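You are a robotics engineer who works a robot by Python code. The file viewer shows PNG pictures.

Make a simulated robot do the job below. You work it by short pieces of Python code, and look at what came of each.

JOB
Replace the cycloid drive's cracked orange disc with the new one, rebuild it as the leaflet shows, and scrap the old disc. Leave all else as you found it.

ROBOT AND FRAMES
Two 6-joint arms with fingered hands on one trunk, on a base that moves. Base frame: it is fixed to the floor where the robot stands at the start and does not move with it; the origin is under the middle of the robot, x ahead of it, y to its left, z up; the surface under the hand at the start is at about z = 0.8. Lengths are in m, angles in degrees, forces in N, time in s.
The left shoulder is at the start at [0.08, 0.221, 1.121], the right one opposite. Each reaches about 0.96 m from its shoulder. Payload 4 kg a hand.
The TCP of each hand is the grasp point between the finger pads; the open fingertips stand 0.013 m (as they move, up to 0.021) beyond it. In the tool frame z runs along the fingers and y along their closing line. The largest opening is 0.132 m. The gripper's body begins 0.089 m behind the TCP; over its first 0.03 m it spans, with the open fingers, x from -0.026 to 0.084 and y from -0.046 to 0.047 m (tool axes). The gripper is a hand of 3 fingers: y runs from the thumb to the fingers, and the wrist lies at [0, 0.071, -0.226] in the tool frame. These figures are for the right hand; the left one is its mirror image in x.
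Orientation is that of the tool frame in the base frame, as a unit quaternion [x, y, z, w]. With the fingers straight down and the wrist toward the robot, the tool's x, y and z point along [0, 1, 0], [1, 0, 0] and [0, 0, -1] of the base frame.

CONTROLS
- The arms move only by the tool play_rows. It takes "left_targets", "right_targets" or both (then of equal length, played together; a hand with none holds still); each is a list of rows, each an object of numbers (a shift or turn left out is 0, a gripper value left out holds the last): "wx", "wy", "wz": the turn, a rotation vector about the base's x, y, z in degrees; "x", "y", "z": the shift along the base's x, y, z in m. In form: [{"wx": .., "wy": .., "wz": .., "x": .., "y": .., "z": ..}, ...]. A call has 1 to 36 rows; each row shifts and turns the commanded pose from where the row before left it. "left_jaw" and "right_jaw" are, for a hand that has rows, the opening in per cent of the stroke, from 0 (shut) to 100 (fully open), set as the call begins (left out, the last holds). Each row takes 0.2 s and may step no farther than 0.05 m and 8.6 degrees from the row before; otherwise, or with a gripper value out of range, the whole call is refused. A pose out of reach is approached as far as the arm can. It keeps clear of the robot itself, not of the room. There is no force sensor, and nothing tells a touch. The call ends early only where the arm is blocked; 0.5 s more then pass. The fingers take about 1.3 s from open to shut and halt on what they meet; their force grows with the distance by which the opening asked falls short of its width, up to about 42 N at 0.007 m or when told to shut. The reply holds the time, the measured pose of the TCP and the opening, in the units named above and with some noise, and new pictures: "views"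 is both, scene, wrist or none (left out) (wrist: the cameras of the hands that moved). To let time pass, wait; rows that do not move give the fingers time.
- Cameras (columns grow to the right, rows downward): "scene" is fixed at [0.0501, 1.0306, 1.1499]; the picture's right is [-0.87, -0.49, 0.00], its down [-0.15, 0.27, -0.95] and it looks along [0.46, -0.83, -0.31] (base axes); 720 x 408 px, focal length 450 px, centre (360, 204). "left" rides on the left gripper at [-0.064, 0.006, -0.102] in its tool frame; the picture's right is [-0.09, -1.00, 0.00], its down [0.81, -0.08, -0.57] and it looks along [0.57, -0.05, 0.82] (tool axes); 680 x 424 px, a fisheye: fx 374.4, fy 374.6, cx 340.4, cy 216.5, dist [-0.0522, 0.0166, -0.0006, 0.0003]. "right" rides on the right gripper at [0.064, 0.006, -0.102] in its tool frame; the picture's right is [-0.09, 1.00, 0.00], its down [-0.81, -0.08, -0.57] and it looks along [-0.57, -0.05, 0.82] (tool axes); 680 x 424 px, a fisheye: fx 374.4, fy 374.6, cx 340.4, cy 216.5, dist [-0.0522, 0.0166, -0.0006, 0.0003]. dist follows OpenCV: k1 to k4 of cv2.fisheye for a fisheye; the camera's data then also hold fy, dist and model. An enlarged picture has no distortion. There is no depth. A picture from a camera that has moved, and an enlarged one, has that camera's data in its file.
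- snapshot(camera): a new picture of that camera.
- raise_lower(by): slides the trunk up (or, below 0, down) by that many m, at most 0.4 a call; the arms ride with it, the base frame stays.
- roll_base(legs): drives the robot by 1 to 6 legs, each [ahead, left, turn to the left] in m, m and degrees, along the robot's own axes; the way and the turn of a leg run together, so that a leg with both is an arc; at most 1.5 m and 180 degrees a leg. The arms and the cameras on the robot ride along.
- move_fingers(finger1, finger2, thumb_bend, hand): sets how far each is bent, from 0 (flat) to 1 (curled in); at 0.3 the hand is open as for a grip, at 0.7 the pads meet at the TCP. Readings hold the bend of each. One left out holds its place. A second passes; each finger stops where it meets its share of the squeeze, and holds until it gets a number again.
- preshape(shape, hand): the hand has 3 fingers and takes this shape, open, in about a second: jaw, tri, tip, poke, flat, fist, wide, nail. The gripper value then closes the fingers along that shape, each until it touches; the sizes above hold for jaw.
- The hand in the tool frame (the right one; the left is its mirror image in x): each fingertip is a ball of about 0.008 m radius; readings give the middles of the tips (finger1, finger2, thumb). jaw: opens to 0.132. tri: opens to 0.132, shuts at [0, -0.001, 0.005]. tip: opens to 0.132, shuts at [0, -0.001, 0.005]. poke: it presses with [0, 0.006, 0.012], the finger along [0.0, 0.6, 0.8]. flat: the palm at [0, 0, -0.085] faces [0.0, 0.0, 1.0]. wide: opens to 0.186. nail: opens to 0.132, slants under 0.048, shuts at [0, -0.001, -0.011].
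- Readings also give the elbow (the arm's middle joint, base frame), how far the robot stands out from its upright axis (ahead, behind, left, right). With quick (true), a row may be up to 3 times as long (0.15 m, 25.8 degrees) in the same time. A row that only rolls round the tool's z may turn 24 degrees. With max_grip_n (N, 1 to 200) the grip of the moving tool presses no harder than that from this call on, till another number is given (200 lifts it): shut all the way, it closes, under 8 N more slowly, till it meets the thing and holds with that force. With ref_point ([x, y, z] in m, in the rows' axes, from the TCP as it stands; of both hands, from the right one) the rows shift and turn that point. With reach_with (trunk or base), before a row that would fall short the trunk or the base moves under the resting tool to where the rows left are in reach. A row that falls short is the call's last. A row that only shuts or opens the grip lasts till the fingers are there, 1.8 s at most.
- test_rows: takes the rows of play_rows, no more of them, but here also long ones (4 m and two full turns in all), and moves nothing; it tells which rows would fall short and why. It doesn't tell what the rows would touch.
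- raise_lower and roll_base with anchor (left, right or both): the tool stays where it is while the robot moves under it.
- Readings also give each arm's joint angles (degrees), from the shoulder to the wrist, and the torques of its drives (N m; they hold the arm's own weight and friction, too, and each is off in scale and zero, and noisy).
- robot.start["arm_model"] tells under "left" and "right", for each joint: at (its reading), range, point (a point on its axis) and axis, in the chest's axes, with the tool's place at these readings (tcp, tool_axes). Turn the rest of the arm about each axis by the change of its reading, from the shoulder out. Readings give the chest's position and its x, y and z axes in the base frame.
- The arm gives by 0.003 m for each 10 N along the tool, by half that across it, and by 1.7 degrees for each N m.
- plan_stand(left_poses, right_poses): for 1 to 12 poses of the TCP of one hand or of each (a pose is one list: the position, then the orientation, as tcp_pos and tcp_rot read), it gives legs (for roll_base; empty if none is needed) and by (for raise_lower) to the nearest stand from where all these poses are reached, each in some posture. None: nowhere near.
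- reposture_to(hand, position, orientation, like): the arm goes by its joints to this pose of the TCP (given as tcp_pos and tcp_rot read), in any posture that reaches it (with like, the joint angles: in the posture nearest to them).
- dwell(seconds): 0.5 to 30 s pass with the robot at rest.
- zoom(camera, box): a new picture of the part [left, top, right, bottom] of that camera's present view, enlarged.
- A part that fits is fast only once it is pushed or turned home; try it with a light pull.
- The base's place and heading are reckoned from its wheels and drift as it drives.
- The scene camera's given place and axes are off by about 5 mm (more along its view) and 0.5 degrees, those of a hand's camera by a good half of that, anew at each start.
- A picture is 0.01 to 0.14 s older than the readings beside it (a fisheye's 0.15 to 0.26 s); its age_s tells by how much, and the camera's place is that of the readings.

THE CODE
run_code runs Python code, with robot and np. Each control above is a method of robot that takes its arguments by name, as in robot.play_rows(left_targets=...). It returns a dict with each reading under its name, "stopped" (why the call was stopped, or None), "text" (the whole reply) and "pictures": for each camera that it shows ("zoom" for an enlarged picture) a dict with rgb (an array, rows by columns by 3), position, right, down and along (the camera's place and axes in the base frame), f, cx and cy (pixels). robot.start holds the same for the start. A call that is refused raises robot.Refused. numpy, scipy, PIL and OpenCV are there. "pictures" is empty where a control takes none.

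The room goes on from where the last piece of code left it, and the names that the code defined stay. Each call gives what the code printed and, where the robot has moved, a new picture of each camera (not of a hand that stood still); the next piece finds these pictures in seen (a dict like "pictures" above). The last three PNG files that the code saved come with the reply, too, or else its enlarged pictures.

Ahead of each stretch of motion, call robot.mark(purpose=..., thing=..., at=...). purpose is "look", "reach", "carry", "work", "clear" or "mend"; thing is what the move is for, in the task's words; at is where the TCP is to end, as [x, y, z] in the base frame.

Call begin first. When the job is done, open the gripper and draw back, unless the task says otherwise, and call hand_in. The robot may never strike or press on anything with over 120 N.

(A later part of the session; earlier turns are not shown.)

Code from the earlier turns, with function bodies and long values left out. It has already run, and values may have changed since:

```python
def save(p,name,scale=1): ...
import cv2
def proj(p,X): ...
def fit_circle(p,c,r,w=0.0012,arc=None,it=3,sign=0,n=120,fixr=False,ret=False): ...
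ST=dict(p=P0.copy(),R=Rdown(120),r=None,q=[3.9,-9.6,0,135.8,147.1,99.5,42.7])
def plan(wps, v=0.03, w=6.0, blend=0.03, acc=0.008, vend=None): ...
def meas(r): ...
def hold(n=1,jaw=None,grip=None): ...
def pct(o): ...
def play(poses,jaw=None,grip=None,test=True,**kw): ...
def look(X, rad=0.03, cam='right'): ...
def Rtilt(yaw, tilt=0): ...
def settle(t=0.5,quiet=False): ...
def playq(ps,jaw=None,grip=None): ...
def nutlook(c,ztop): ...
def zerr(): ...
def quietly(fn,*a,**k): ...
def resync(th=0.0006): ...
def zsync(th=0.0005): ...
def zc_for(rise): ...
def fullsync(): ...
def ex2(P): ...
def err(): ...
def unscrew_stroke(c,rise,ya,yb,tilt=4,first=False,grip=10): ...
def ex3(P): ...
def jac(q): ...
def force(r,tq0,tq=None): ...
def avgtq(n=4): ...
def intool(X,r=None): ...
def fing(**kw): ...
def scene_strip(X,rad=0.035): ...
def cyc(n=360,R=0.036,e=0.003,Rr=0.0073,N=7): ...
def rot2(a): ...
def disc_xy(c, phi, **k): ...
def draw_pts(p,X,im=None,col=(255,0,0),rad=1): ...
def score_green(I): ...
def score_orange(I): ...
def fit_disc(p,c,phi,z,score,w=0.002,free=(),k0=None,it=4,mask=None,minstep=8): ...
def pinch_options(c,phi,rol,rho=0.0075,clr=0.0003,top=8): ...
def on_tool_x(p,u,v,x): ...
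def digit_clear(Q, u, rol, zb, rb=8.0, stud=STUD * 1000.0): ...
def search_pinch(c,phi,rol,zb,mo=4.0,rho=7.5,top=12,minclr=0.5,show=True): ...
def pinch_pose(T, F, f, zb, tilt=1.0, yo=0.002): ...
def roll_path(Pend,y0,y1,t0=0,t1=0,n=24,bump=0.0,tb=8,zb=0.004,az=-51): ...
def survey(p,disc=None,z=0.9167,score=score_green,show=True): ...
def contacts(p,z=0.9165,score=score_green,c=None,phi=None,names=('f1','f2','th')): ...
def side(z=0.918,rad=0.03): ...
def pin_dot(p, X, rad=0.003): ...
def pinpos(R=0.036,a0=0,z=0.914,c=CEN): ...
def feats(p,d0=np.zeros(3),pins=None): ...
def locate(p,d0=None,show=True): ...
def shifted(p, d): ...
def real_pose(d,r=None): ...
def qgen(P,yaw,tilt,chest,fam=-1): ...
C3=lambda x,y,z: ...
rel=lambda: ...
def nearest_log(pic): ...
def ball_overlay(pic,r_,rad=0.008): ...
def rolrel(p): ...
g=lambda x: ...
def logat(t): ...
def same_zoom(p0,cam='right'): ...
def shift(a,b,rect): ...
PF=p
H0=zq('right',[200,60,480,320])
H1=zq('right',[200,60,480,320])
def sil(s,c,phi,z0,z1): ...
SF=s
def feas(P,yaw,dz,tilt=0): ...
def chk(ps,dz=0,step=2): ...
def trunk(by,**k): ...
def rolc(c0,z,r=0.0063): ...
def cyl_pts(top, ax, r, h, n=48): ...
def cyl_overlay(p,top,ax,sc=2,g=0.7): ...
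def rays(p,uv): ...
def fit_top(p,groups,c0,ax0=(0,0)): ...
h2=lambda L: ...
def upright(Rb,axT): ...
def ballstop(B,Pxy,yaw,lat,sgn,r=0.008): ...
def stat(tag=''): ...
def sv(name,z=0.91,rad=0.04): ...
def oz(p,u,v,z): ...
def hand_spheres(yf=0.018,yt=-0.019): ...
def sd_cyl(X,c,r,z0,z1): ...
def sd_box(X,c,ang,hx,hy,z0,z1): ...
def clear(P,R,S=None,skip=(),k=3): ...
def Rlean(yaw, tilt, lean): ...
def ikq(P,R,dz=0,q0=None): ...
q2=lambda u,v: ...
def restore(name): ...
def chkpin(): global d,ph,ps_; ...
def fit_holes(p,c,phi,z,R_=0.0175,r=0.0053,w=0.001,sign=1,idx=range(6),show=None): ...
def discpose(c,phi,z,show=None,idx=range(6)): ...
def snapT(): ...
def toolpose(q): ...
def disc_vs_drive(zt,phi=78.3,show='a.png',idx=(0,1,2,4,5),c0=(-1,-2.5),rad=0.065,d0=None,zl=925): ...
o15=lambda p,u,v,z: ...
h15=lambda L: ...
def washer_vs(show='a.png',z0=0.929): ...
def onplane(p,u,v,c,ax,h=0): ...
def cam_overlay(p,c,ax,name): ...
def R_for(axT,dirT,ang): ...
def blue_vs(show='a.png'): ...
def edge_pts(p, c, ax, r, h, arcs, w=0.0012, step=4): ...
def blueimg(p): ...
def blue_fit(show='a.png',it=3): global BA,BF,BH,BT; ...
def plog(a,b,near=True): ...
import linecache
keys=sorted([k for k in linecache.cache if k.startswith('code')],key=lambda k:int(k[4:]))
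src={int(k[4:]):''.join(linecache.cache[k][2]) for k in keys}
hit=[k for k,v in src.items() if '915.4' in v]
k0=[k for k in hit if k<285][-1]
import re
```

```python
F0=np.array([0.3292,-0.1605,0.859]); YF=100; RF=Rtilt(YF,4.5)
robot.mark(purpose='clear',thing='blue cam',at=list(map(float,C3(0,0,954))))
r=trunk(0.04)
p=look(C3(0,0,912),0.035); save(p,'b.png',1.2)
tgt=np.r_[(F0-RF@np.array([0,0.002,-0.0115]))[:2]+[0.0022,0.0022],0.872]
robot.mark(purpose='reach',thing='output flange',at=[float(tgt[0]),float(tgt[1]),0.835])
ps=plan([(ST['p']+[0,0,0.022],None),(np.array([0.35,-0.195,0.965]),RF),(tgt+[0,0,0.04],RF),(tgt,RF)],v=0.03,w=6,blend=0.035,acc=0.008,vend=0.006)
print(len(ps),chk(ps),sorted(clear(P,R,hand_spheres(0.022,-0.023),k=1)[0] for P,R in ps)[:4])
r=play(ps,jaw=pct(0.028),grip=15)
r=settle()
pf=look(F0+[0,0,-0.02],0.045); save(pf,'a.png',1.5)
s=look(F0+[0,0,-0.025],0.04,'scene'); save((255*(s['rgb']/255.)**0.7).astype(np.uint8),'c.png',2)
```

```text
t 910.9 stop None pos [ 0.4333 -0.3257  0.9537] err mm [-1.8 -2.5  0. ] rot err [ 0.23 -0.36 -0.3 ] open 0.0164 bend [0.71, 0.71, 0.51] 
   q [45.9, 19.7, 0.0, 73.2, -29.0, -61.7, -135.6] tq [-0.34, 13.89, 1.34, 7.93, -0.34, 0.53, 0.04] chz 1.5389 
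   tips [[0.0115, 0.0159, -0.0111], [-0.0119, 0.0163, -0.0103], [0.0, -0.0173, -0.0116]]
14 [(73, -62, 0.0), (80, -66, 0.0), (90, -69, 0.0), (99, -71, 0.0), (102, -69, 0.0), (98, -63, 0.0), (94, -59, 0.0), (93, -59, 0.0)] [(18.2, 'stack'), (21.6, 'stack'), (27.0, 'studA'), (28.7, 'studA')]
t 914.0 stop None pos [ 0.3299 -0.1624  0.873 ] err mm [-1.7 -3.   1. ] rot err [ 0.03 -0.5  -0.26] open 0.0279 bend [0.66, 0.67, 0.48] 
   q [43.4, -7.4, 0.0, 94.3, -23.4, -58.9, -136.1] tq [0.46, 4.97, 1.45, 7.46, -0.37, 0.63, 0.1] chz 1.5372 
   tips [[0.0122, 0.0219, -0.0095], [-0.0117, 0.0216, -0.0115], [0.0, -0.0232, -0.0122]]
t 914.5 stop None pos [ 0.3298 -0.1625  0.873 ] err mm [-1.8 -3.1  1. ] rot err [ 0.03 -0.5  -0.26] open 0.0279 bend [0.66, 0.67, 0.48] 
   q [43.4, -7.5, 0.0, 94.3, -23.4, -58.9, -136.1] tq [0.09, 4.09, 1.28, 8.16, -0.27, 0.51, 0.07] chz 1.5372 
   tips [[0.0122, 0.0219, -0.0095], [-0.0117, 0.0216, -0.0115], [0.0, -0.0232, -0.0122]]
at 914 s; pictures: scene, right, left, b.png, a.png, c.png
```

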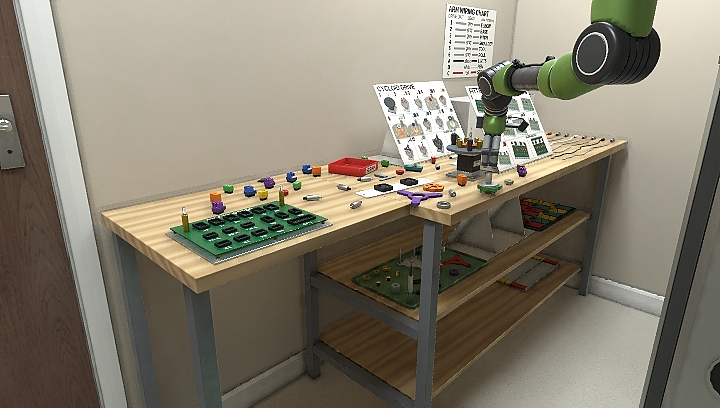

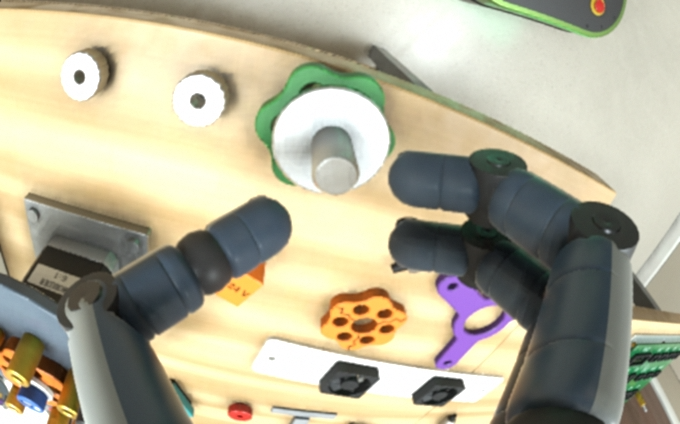

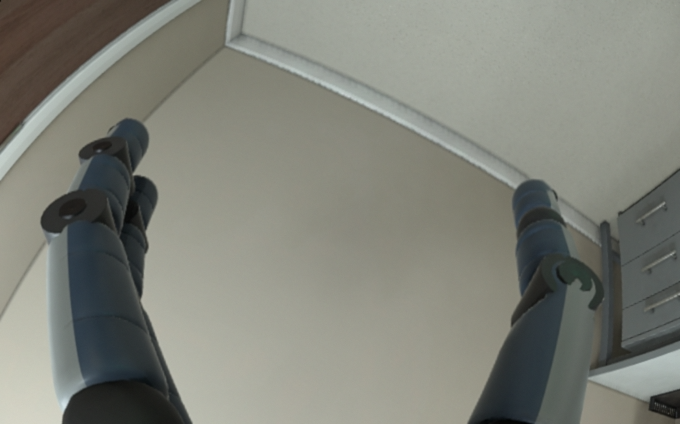

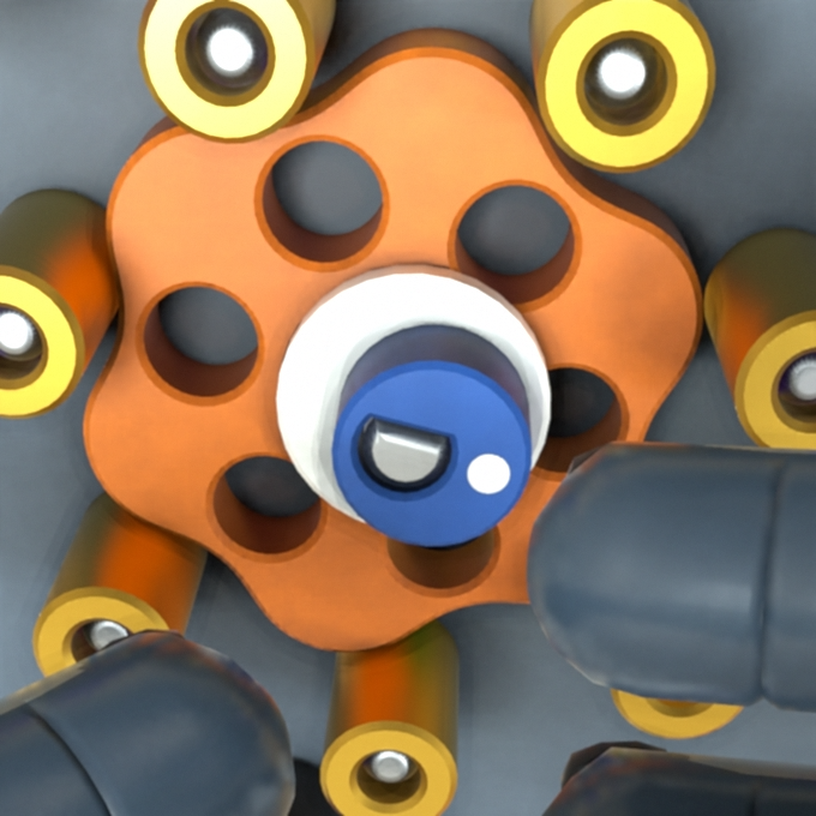

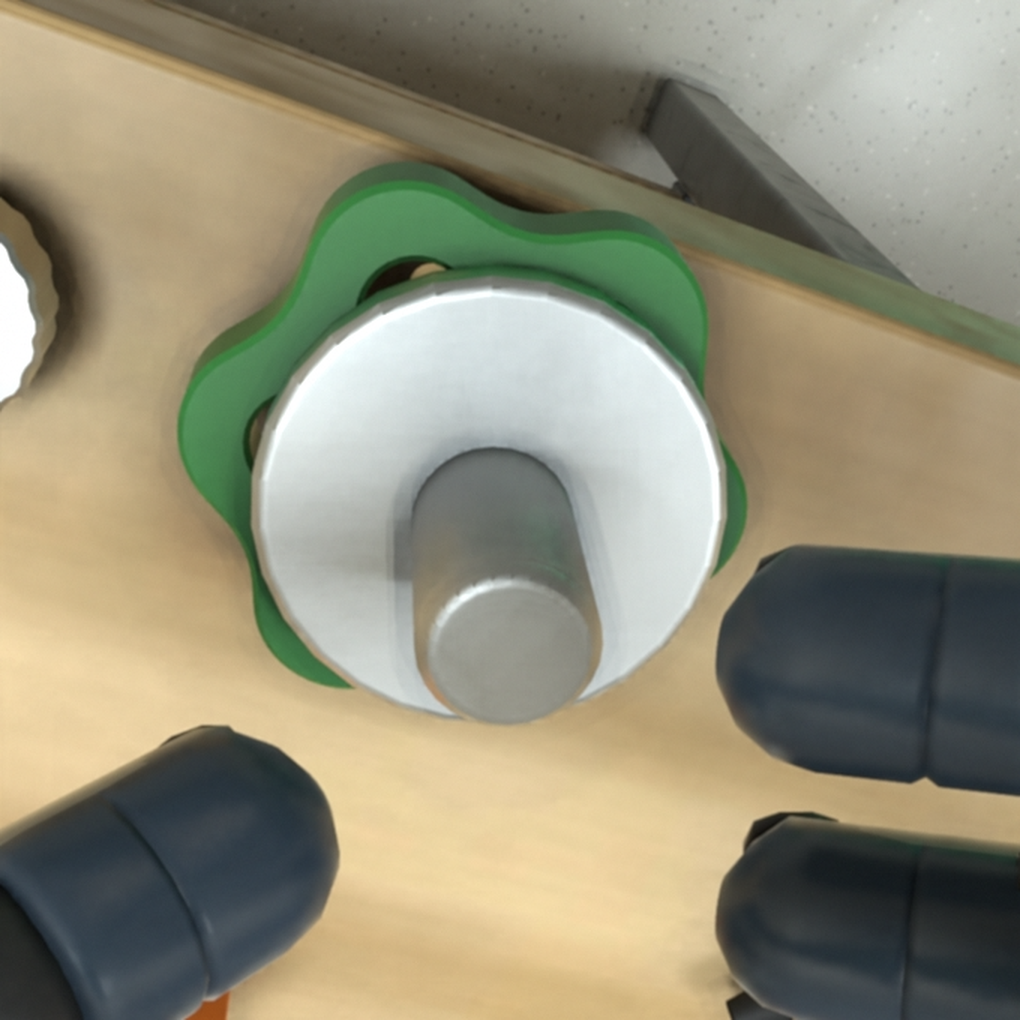

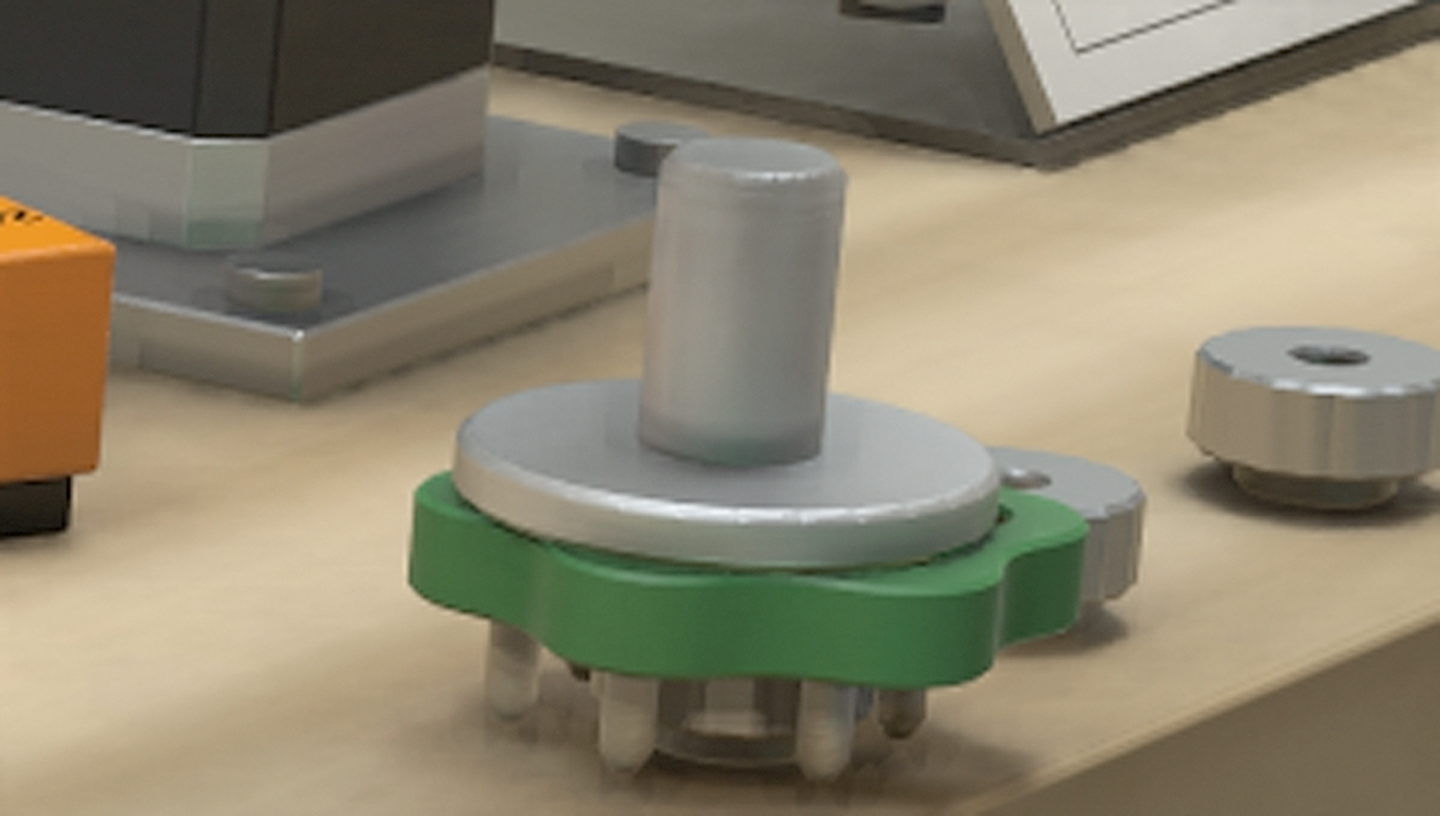

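```python
P,R=toolpose(pf)
c,rr,inl=fit_circle(pf,[0.3292,-0.1605,0.8302],0.0245,w=0.002,arc=[(70,300)]); print(c,rr,inl)
c2,rr2,inl2=fit_circle(pf,[c[0],c[1],0.831],0.0085,w=0.001,arc=[(120,260)]); print(c2,rr2,inl2)
c3,rr3,inl3=fit_circle(pf,[c[0],c[1],0.8572],0.0085,w=0.0015,arc=[(-70,90)]); print(c3,rr3,inl3)
print('P',P,(c-P)*1e3, 'in tool at grip height',R.T@(np.r_[c[:2],P[2]+0.0115]-P)*1e3)
# pins from the side: lateral offsets from the flange's axis
sS=s; cs=(455+1001)/2
def pin_angle(s,c,us,cs,z=0.807,zr=0.828):
    u0=proj(s,np.r_[c[:2],zr])[0][0]*2; best=[]
    for phi in np.arange(40,100,0.25):
        a=np.radians(phi+60*np.arange(6)); X=np.c_[c[0]+0.018*np.cos(a),c[1]+0.018*np.sin(a),np.full(6,z)]
        u=proj(s,X)[:,0]*2-u0+cs; best.append((sum(np.abs(u-x).min()**2 for x in us),phi))
    return min(best)
print(pin_angle(s,c,[511,627,824,902],cs))
```

```text
[ 0.3303 -0.1622  0.8302] 0.02438831609873709 0.7236842105263158
[ 0.3297 -0.1621  0.831 ] 0.008454825459970824 1.0
[ 0.3294 -0.1621  0.8572] 0.008537027871578427 0.9245283018867925
P [ 0.3297 -0.1621  0.8726] [  0.6842  -0.1038 -42.4302] in tool at grip height [ -0.7633   0.6249 -11.4787]
(4.921449713694146, 80.25)
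at 914 s; pictures: none, as the robot has not moved
```

```python
r=trunk(-0.037)
freeD=avgtq(1)
r=hold(1,jaw=0,grip=15)
r=settle(); print(force(r,freeD)[0])
pf=look(F0+[0,0,-0.02],0.045); save(pf,'a.png',1.5)
s=look(F0+[0,0,-0.025],0.04,'scene'); save((255*(s['rgb']/255.)**0.7).astype(np.uint8),'c.png',2)
```

```text
t 915.6 stop None pos [ 0.3285 -0.162   0.8351] err mm [-3.1 -2.6  0.1] rot err [ 0.03 -0.5  -0.26] open 0.0279 bend [0.66, 0.67, 0.48] 
   q [43.4, -7.4, 0.0, 94.1, -23.5, -58.7, -136.0] tq [-0.15, 5.01, 1.37, 7.72, -0.38, 0.62, 0.16] chz 1.5017 
   tips [[0.0122, 0.0219, -0.0095], [-0.0117, 0.0216, -0.0115], [0.0, -0.0232, -0.0122]]
t 917.4 stop None pos [ 0.3288 -0.162   0.8348] err mm [-2.8 -2.6 -0.2] rot err [ 0.03 -0.5  -0.26] open 0.0076 bend [0.73, 0.73, 0.55] 
   q [43.4, -7.4, 0.0, 94.0, -23.5, -58.7, -136.0] tq [-0.01, 4.48, 1.55, 8.51, -0.2, 0.48, 0.05] chz 1.5017 
   tips [[0.0119, 0.011, -0.0109], [-0.012, 0.0116, -0.0113], [0.0002, -0.0122, -0.0128]]
t 918.0 stop None pos [ 0.3288 -0.1619  0.8349] err mm [-2.8 -2.5 -0.1] rot err [ 0.03 -0.5  -0.26] open 0.0077 bend [0.73, 0.73, 0.55] 
   q [43.4, -7.4, 0.0, 94.0, -23.5, -58.7, -136.0] tq [0.31, 5.2, 1.29, 8.28, -0.26, 0.49, 0.08] chz 1.5017 
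   tips [[0.0119, 0.011, -0.0109], [-0.012, 0.0116, -0.0113], [0.0002, -0.0122, -0.0128]]
[-0.   0.1 -0.3]
at 918 s; pictures: scene, right, left, a.png, c.png
```

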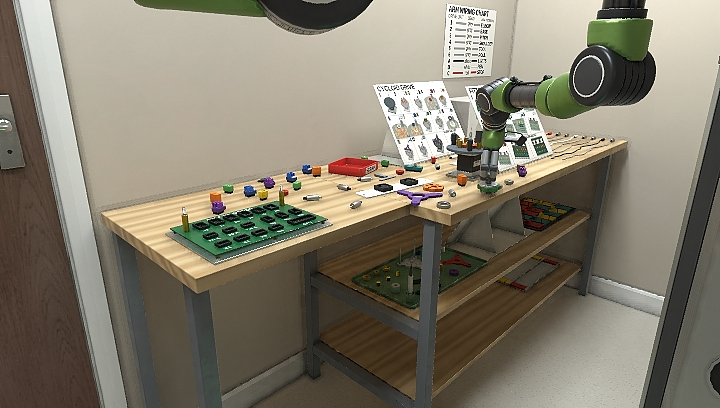

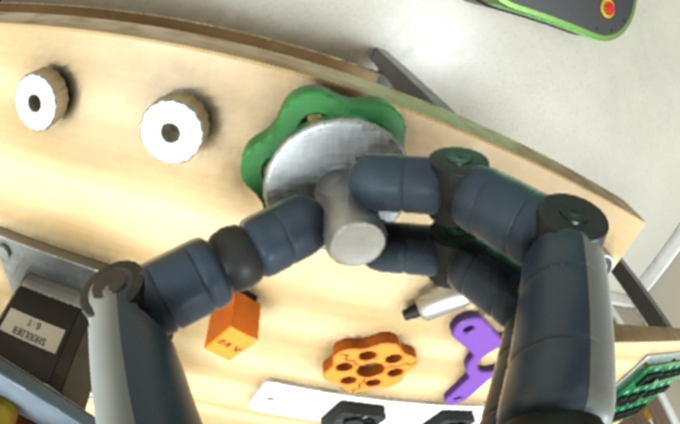

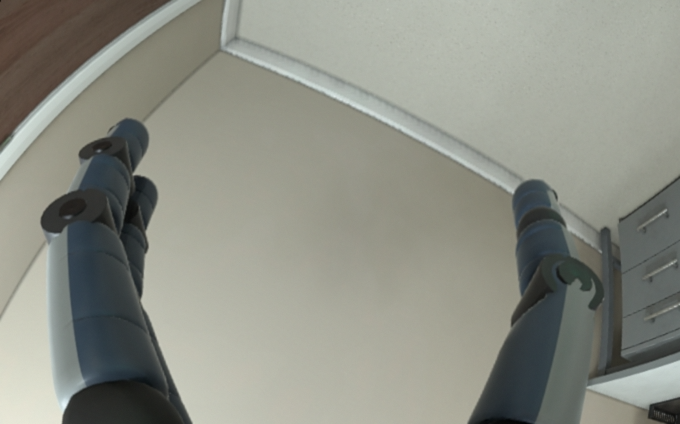

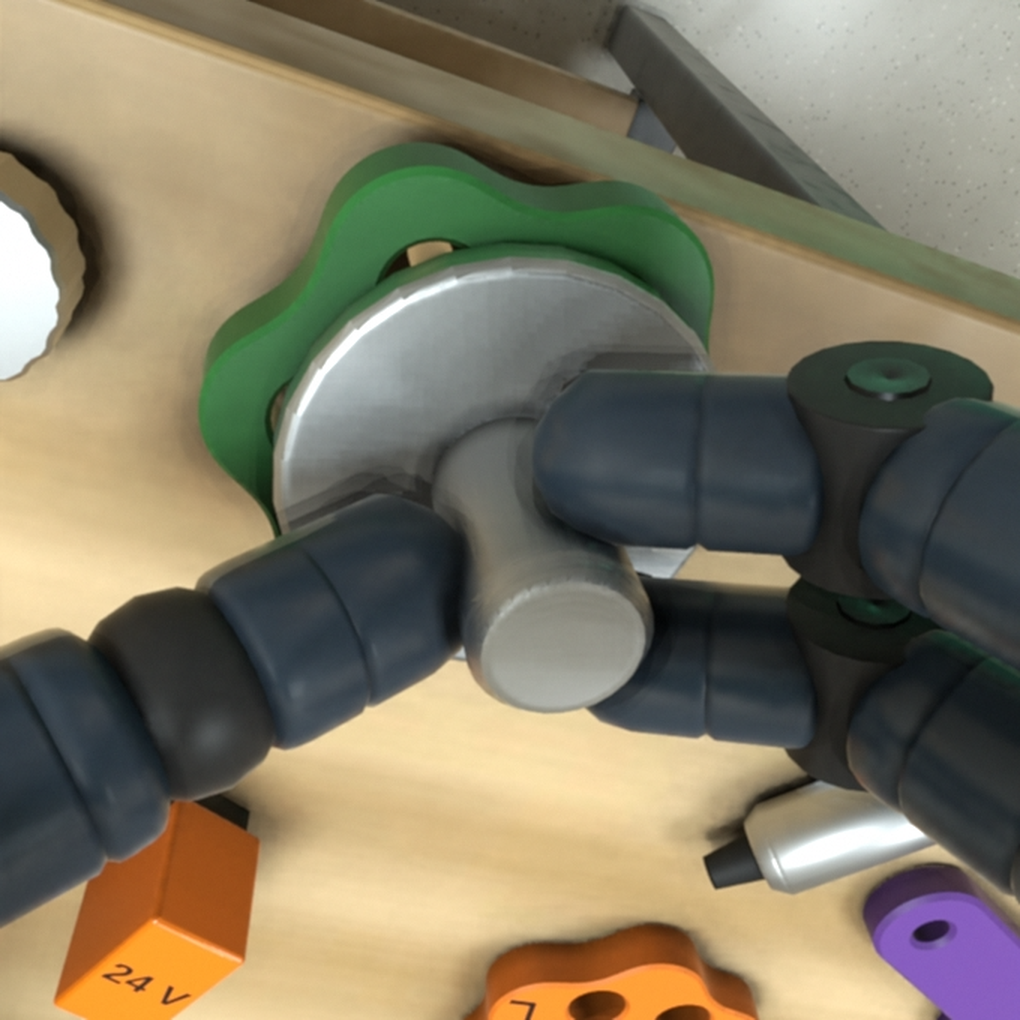

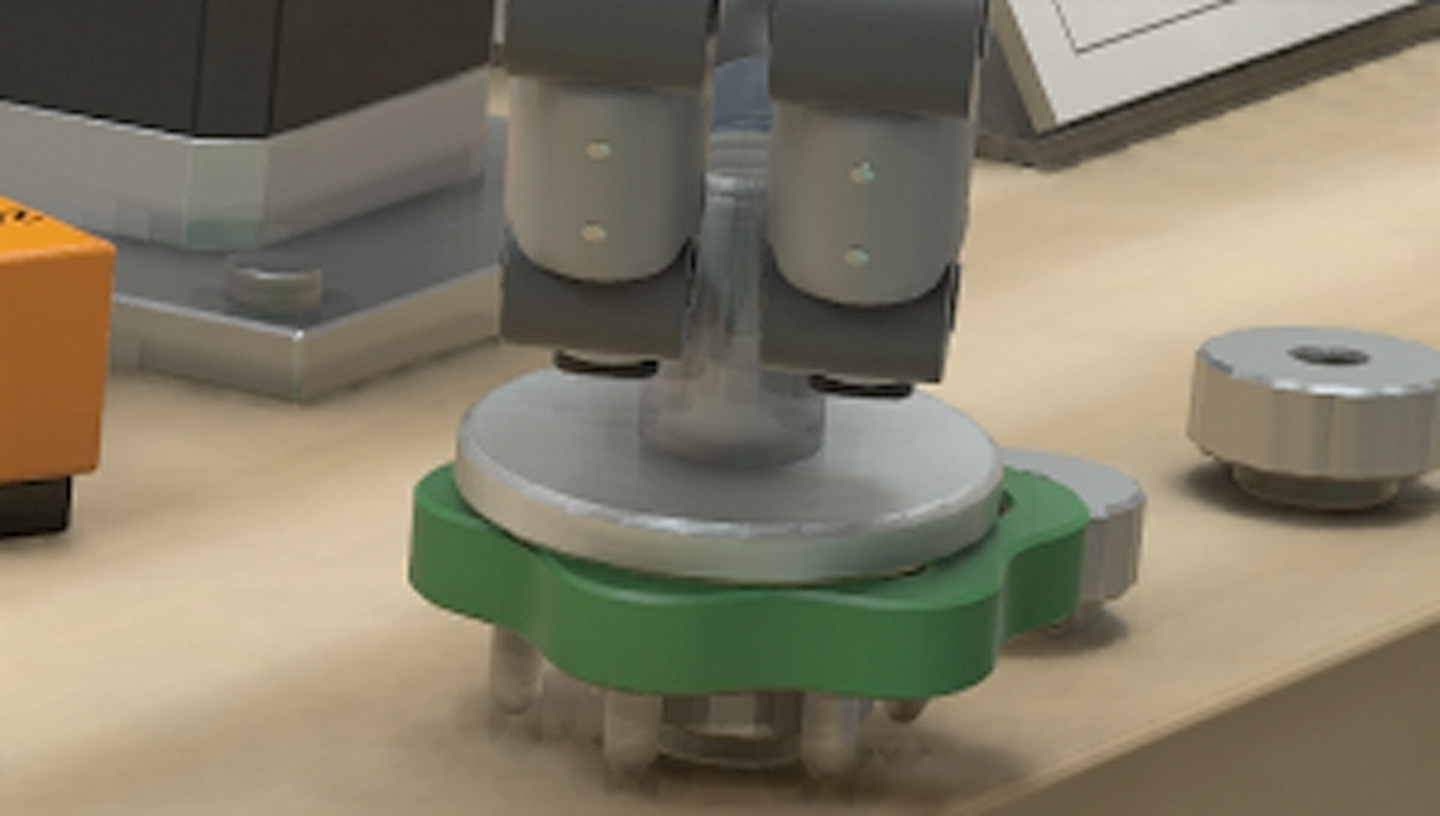

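```python
robot.mark(purpose='carry',thing='output flange, off the green disc',at=[0.358,-0.068,0.832])
r=trunk(0.012); print(force(r,freeD)[0])
pf=look(F0+[0,0,-0.01],0.045); save(pf,'a.png',1.5)
s=look(F0+[0,0,-0.025],0.04,'scene'); save((255*(s['rgb']/255.)**0.7).astype(np.uint8),'c.png',2)
```

```text
t 918.8 stop None pos [ 0.3293 -0.1613  0.8476] err mm [-2.3 -1.9  0.6] rot err [ 0.03 -0.5  -0.26] open 0.0075 bend [0.73, 0.73, 0.55] 
   q [43.4, -7.4, 0.0, 94.1, -23.5, -58.8, -136.0] tq [-0.06, 4.96, 1.35, 8.56, -0.32, 0.42, 0.05] chz 1.5124 
   tips [[0.0119, 0.011, -0.0109], [-0.012, 0.0116, -0.0113], [0.0002, -0.0122, -0.0128]]
[ 0.3 -0.3 -1.4]
at 919 s; pictures: scene, right, left, a.png, c.png
```

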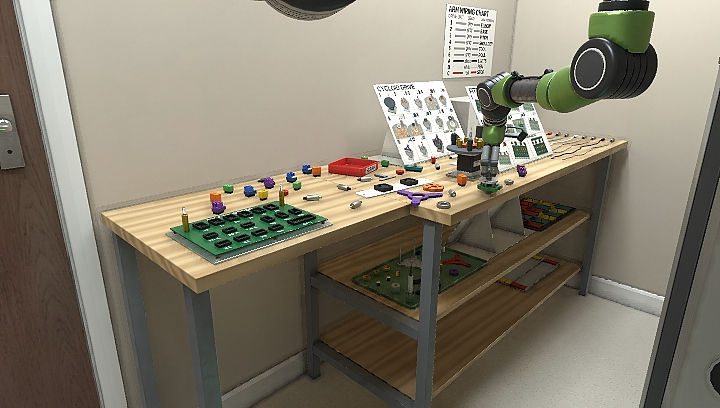

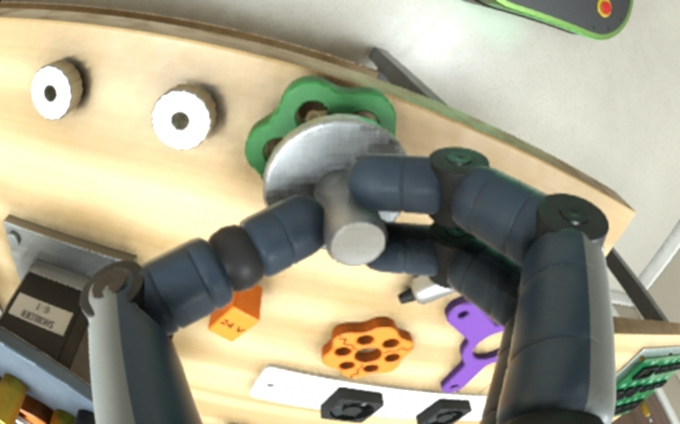

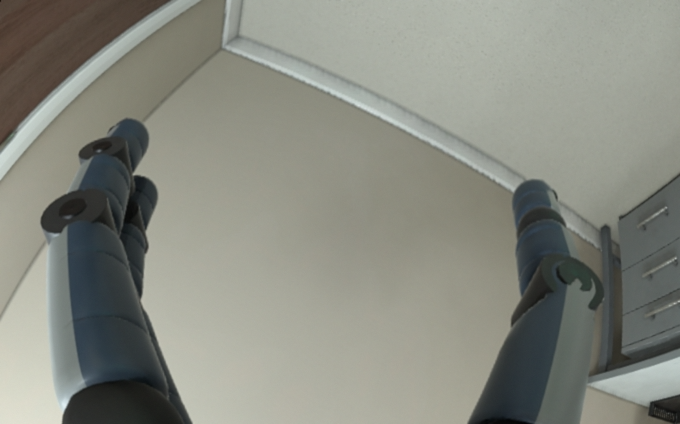

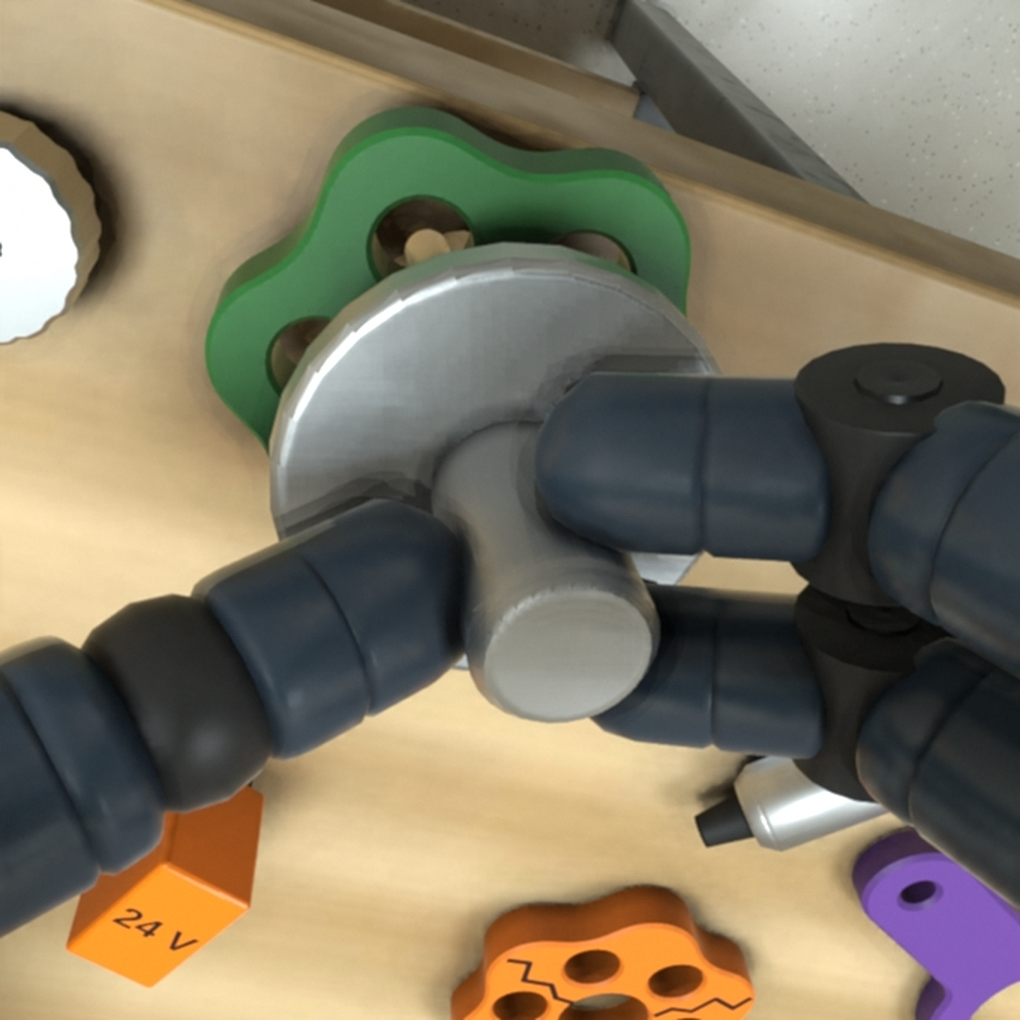

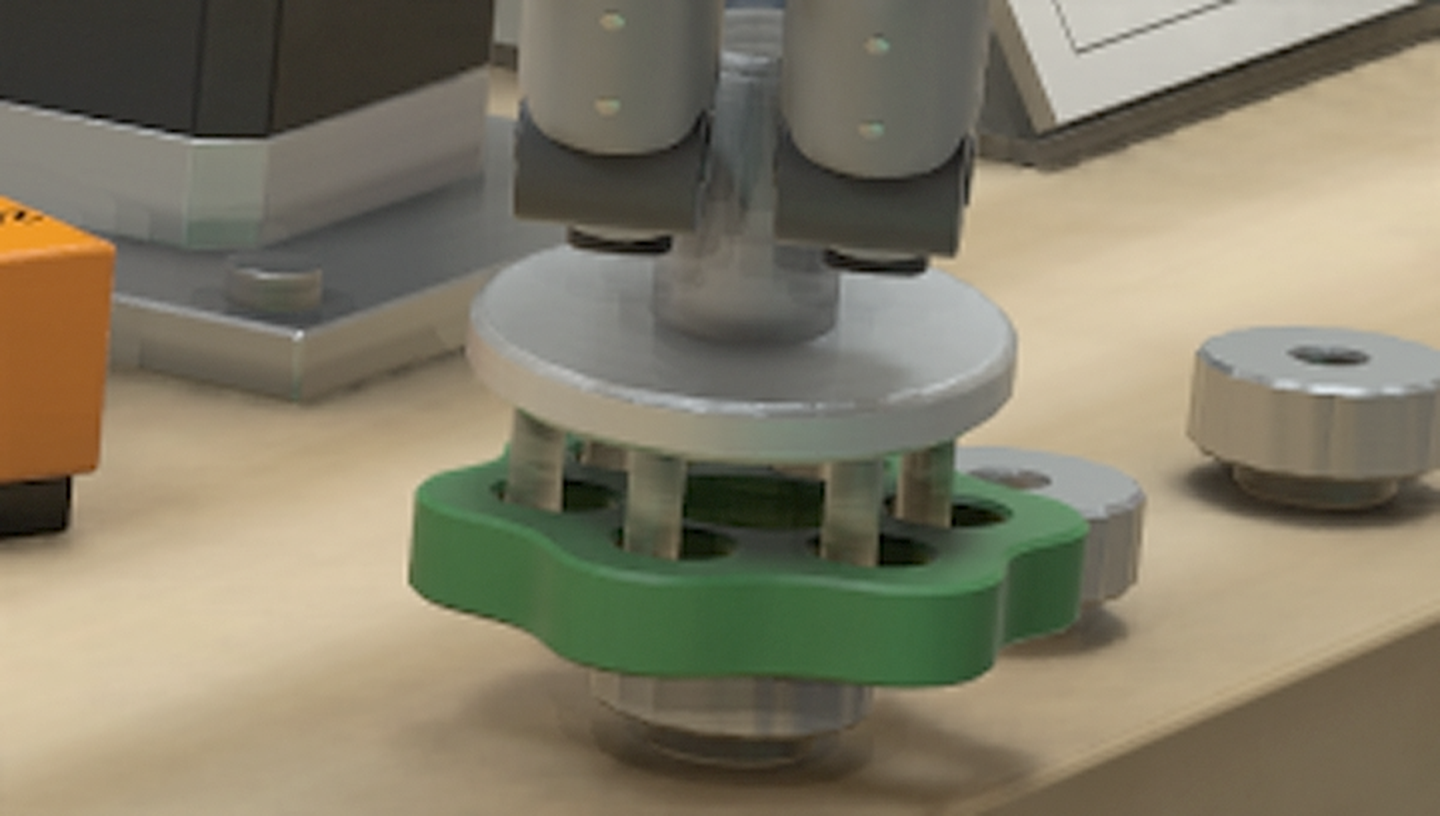

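```python
P,R=toolpose(pf)
g_top=h15([(470,645),(481,685),(515,712),(560,720),(605,713),(645,680),(660,635)])
g_base=h15([(433,490),(440,462),(465,435),(500,423),(535,421)])
g_rim=h15([(284,480),(295,425),(335,358),(400,303),(470,275),(520,269),(600,280),(660,315),(700,355)])
c,ax,f=fit_top(pf,[(0.0085,-0.0263,g_top),(0.0085,0,g_base),(0.0237,0,g_rim)],P+[0,0,-0.004]); print(R.T@(c-P)*1e3,R.T@ax,ax,np.abs(f).round(2))
FT=R.T@(c-P); FA=R.T@ax
def fl_overlay(p,c,ax,sc=1.5):
    im=np.ascontiguousarray(cv2.resize(p['rgb'],None,fx=sc,fy=sc,interpolation=cv2.INTER_CUBIC)); t=np.linspace(0,2*np.pi,70)
    e1=np.cross(ax,[1,0,0]); e1/=np.linalg.norm(e1); e2=np.cross(ax,e1)
    for r_,h in ((0.0085,-0.0263),(0.0085,0),(0.0237,0),(0.0245,0.0051)):
        for u,v in proj(p,c+ax*h+r_*(np.outer(np.cos(t),e1)+np.outer(np.sin(t),e2))): cv2.circle(im,(int(u*sc+sc/2),int(v*sc+sc/2)),1,(255,0,0),-1)
    return im
save(fl_overlay(pf,c,ax),'a.png')
```

```text
[0.6022 0.7496 2.2506] [-0.0338 -0.1805  0.983 ] [ 0.0597 -0.0979 -0.9934] [0.04 0.04 0.07 0.03 0.5  0.11 0.52 0.03 0.28 0.3  0.09 0.   0.29 0.15
 0.1  0.07 0.14 0.09 0.08 0.27 0.17]
at 919 s; pictures: a.png
```

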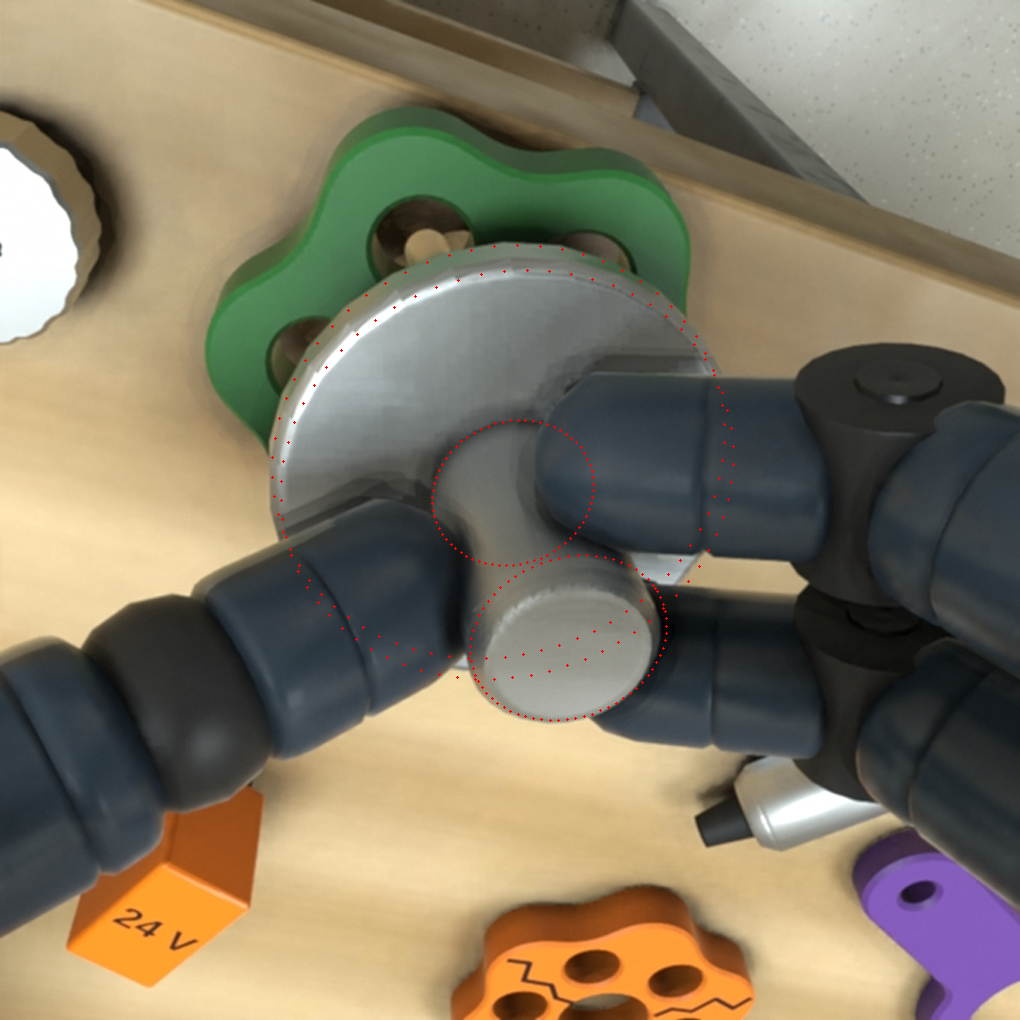

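```python
c,ax,f=fit_top(pf,[(0.0085,-0.0263,g_top),(0.0085,0,g_base),(0.0241,0,g_rim)],P+[0,0,-0.004]); print(R.T@(c-P)*1e3,R.T@ax,ax,np.abs(f).round(2))
FT=R.T@(c-P); FA=R.T@ax
def fl_scene(s,c,ax,off=(0,0),phi=None):
    im=cv2.resize((255*(s['rgb']/255.)**0.7).astype(np.uint8),None,fx=2,fy=2,interpolation=cv2.INTER_CUBIC); t=np.linspace(0,2*np.pi,90)
    e1=np.array([1,0,0.]); e1-=ax*(e1@ax); e1/=np.linalg.norm(e1); e2=np.cross(e1,ax)
    for r_,h in ((0.0085,0),(0.0241,0),(0.0245,0.0051)):
        for u,v in proj(s,c+ax*h+r_*(np.outer(np.cos(t),e1)+np.outer(np.sin(t),e2)))*2+off: cv2.circle(im,(int(u),int(v)),1,(255,0,0),-1)
    if phi is not None:
        for a in np.radians(phi+60*np.arange(6)):
            for h in np.linspace(0.006,0.027,8):
                u,v=proj(s,c+ax*h+0.018*(np.cos(a)*e1+np.sin(a)*e2))[0]*2+off; cv2.circle(im,(int(u),int(v)),2,(0,0,255),-1)
    return im
off=np.array([745,312])-proj(s,c)[0]*2; print(off)
save(fl_scene(s,c,ax,off,80.25),'b.png'); save(fl_overlay(pf,c,ax),'a.png')
```

```text
[-0.0884  0.6201  3.709 ] [-0.0029 -0.1805  0.9836] [ 0.0293 -0.1032 -0.9942] [0.16 0.08 0.11 0.08 0.65 0.29 0.27 0.   0.3  0.34 0.04 0.06 0.45 0.3
 0.18 0.06 0.15 0.09 0.02 0.38 0.3 ]
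[ 4.3787 -2.199 ]
at 919 s; pictures: b.png, a.png
```

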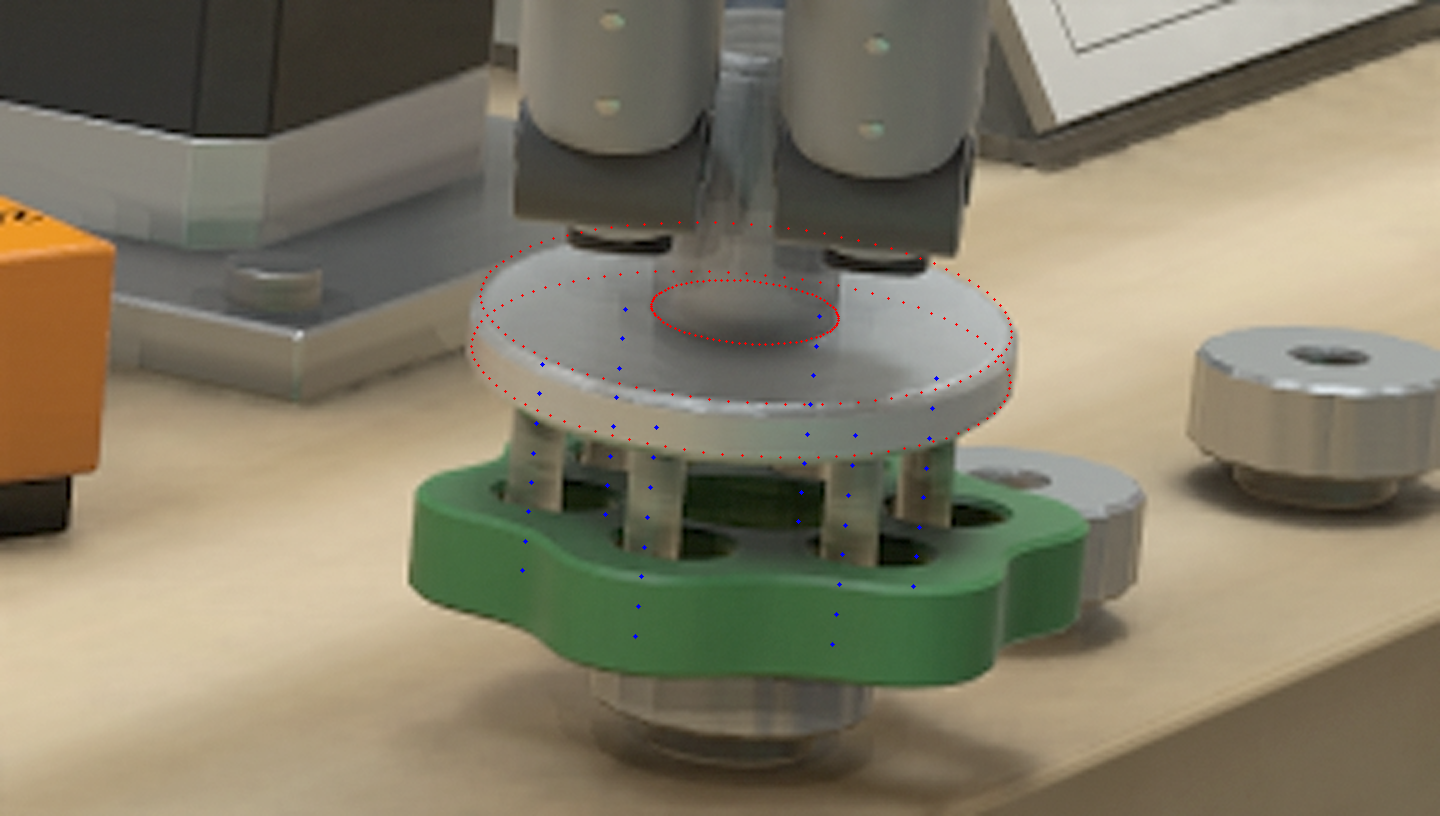

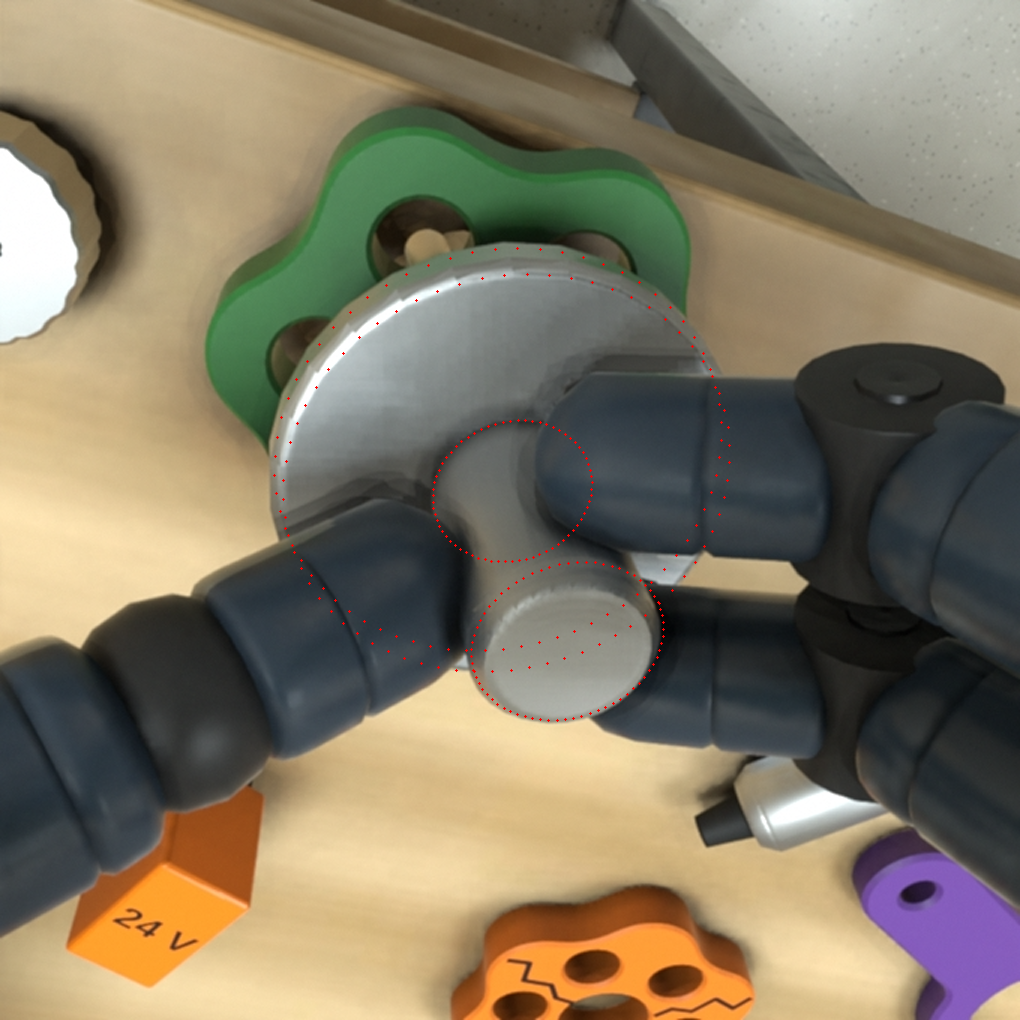

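```python
FA=np.array([0.008,-0.172,1]); FA/=np.linalg.norm(FA)
RU=upright(ST['R'],FA); FP=np.array([0.3575,-0.066])
r=trunk(0.018)
tgt=np.r_[FP,0.8345]-RU@FT+[0.002,0.0025,0]
ps=plan([(np.r_[ST['p'][:2]+0.75*(tgt[:2]-ST['p'][:2]),ST['p'][2]+0.002],RU),(tgt,RU)],v=0.014,w=3,blend=0.02,acc=0.004,vend=0.003)
print(len(ps),chk(ps),[round((P+R@(FT+FA*0.027))[2],4) for P,R in ps],[round(np.linalg.norm((P+R@FT)[:2]-[0.3277,-0.1627]),3) for P,R in ps])
r=play(ps); r=settle()
P,R=meas(r); c=P+R@FT
s=look(c+[0,0,-0.005],0.04,'scene'); save(fl_scene(s,c,R@FA,off,80.25),'c.png')
pf=look(c,0.045); P,R=toolpose(pf); save(fl_overlay(pf,P+R@FT,R@FA),'a.png')
```

```text
t 919.8 stop None pos [ 0.3286 -0.162   0.8659] err mm [-3.  -2.6  0.9] rot err [ 0.03 -0.5  -0.26] open 0.0074 bend [0.73, 0.73, 0.55] 
   q [43.4, -7.4, 0.0, 94.0, -23.5, -58.7, -136.0] tq [-0.17, 5.22, 1.66, 8.69, -0.26, 0.5, 0.09] chz 1.5319 
   tips [[0.0119, 0.011, -0.0109], [-0.012, 0.0116, -0.0113], [0.0, -0.0108, -0.0129]]
12 [(93, -59, 0.0), (94, -61, 0.0), (95, -63, 0.0), (95, -66, 0.0), (93, -65, 0.0), (91, -64, 0.0), (91, -64, 0.0)] [0.8345, 0.8347, 0.835, 0.8353, 0.8357, 0.8358, 0.833, 0.8264, 0.8187, 0.8128, 0.809, 0.8075] [0.008, 0.015, 0.025, 0.038, 0.052, 0.065, 0.077, 0.088, 0.095, 0.1, 0.103, 0.104]
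t 922.7 stop None pos [ 0.3584 -0.0684  0.8399] err mm [-1.2 -3.7  1.9] rot err [-0.09 -0.4  -0.15] open 0.0074 bend [0.73, 0.73, 0.55] 
   q [29.6, -9.7, 0.0, 92.2, -25.0, -63.7, -121.9] tq [-0.06, 4.41, 1.26, 7.72, -0.19, 0.43, 0.04] chz 1.5319 
   tips [[0.0119, 0.011, -0.0109], [-0.012, 0.0116, -0.0113], [-0.0002, -0.0122, -0.0131]]
t 923.2 stop None pos [ 0.3585 -0.0684  0.84  ] err mm [-1.1 -3.7  2. ] rot err [-0.09 -0.4  -0.15] open 0.0074 bend [0.73, 0.73, 0.55] 
   q [29.6, -9.7, 0.0, 92.2, -25.0, -63.7, -121.9] tq [-0.17, 3.79, 1.51, 8.39, -0.3, 0.38, 0.04] chz 1.5319 
   tips [[0.0119, 0.011, -0.0109], [-0.012, 0.0116, -0.0113], [-0.0002, -0.0122, -0.0131]]
at 923 s; pictures: scene, right, left, c.png, a.png
```

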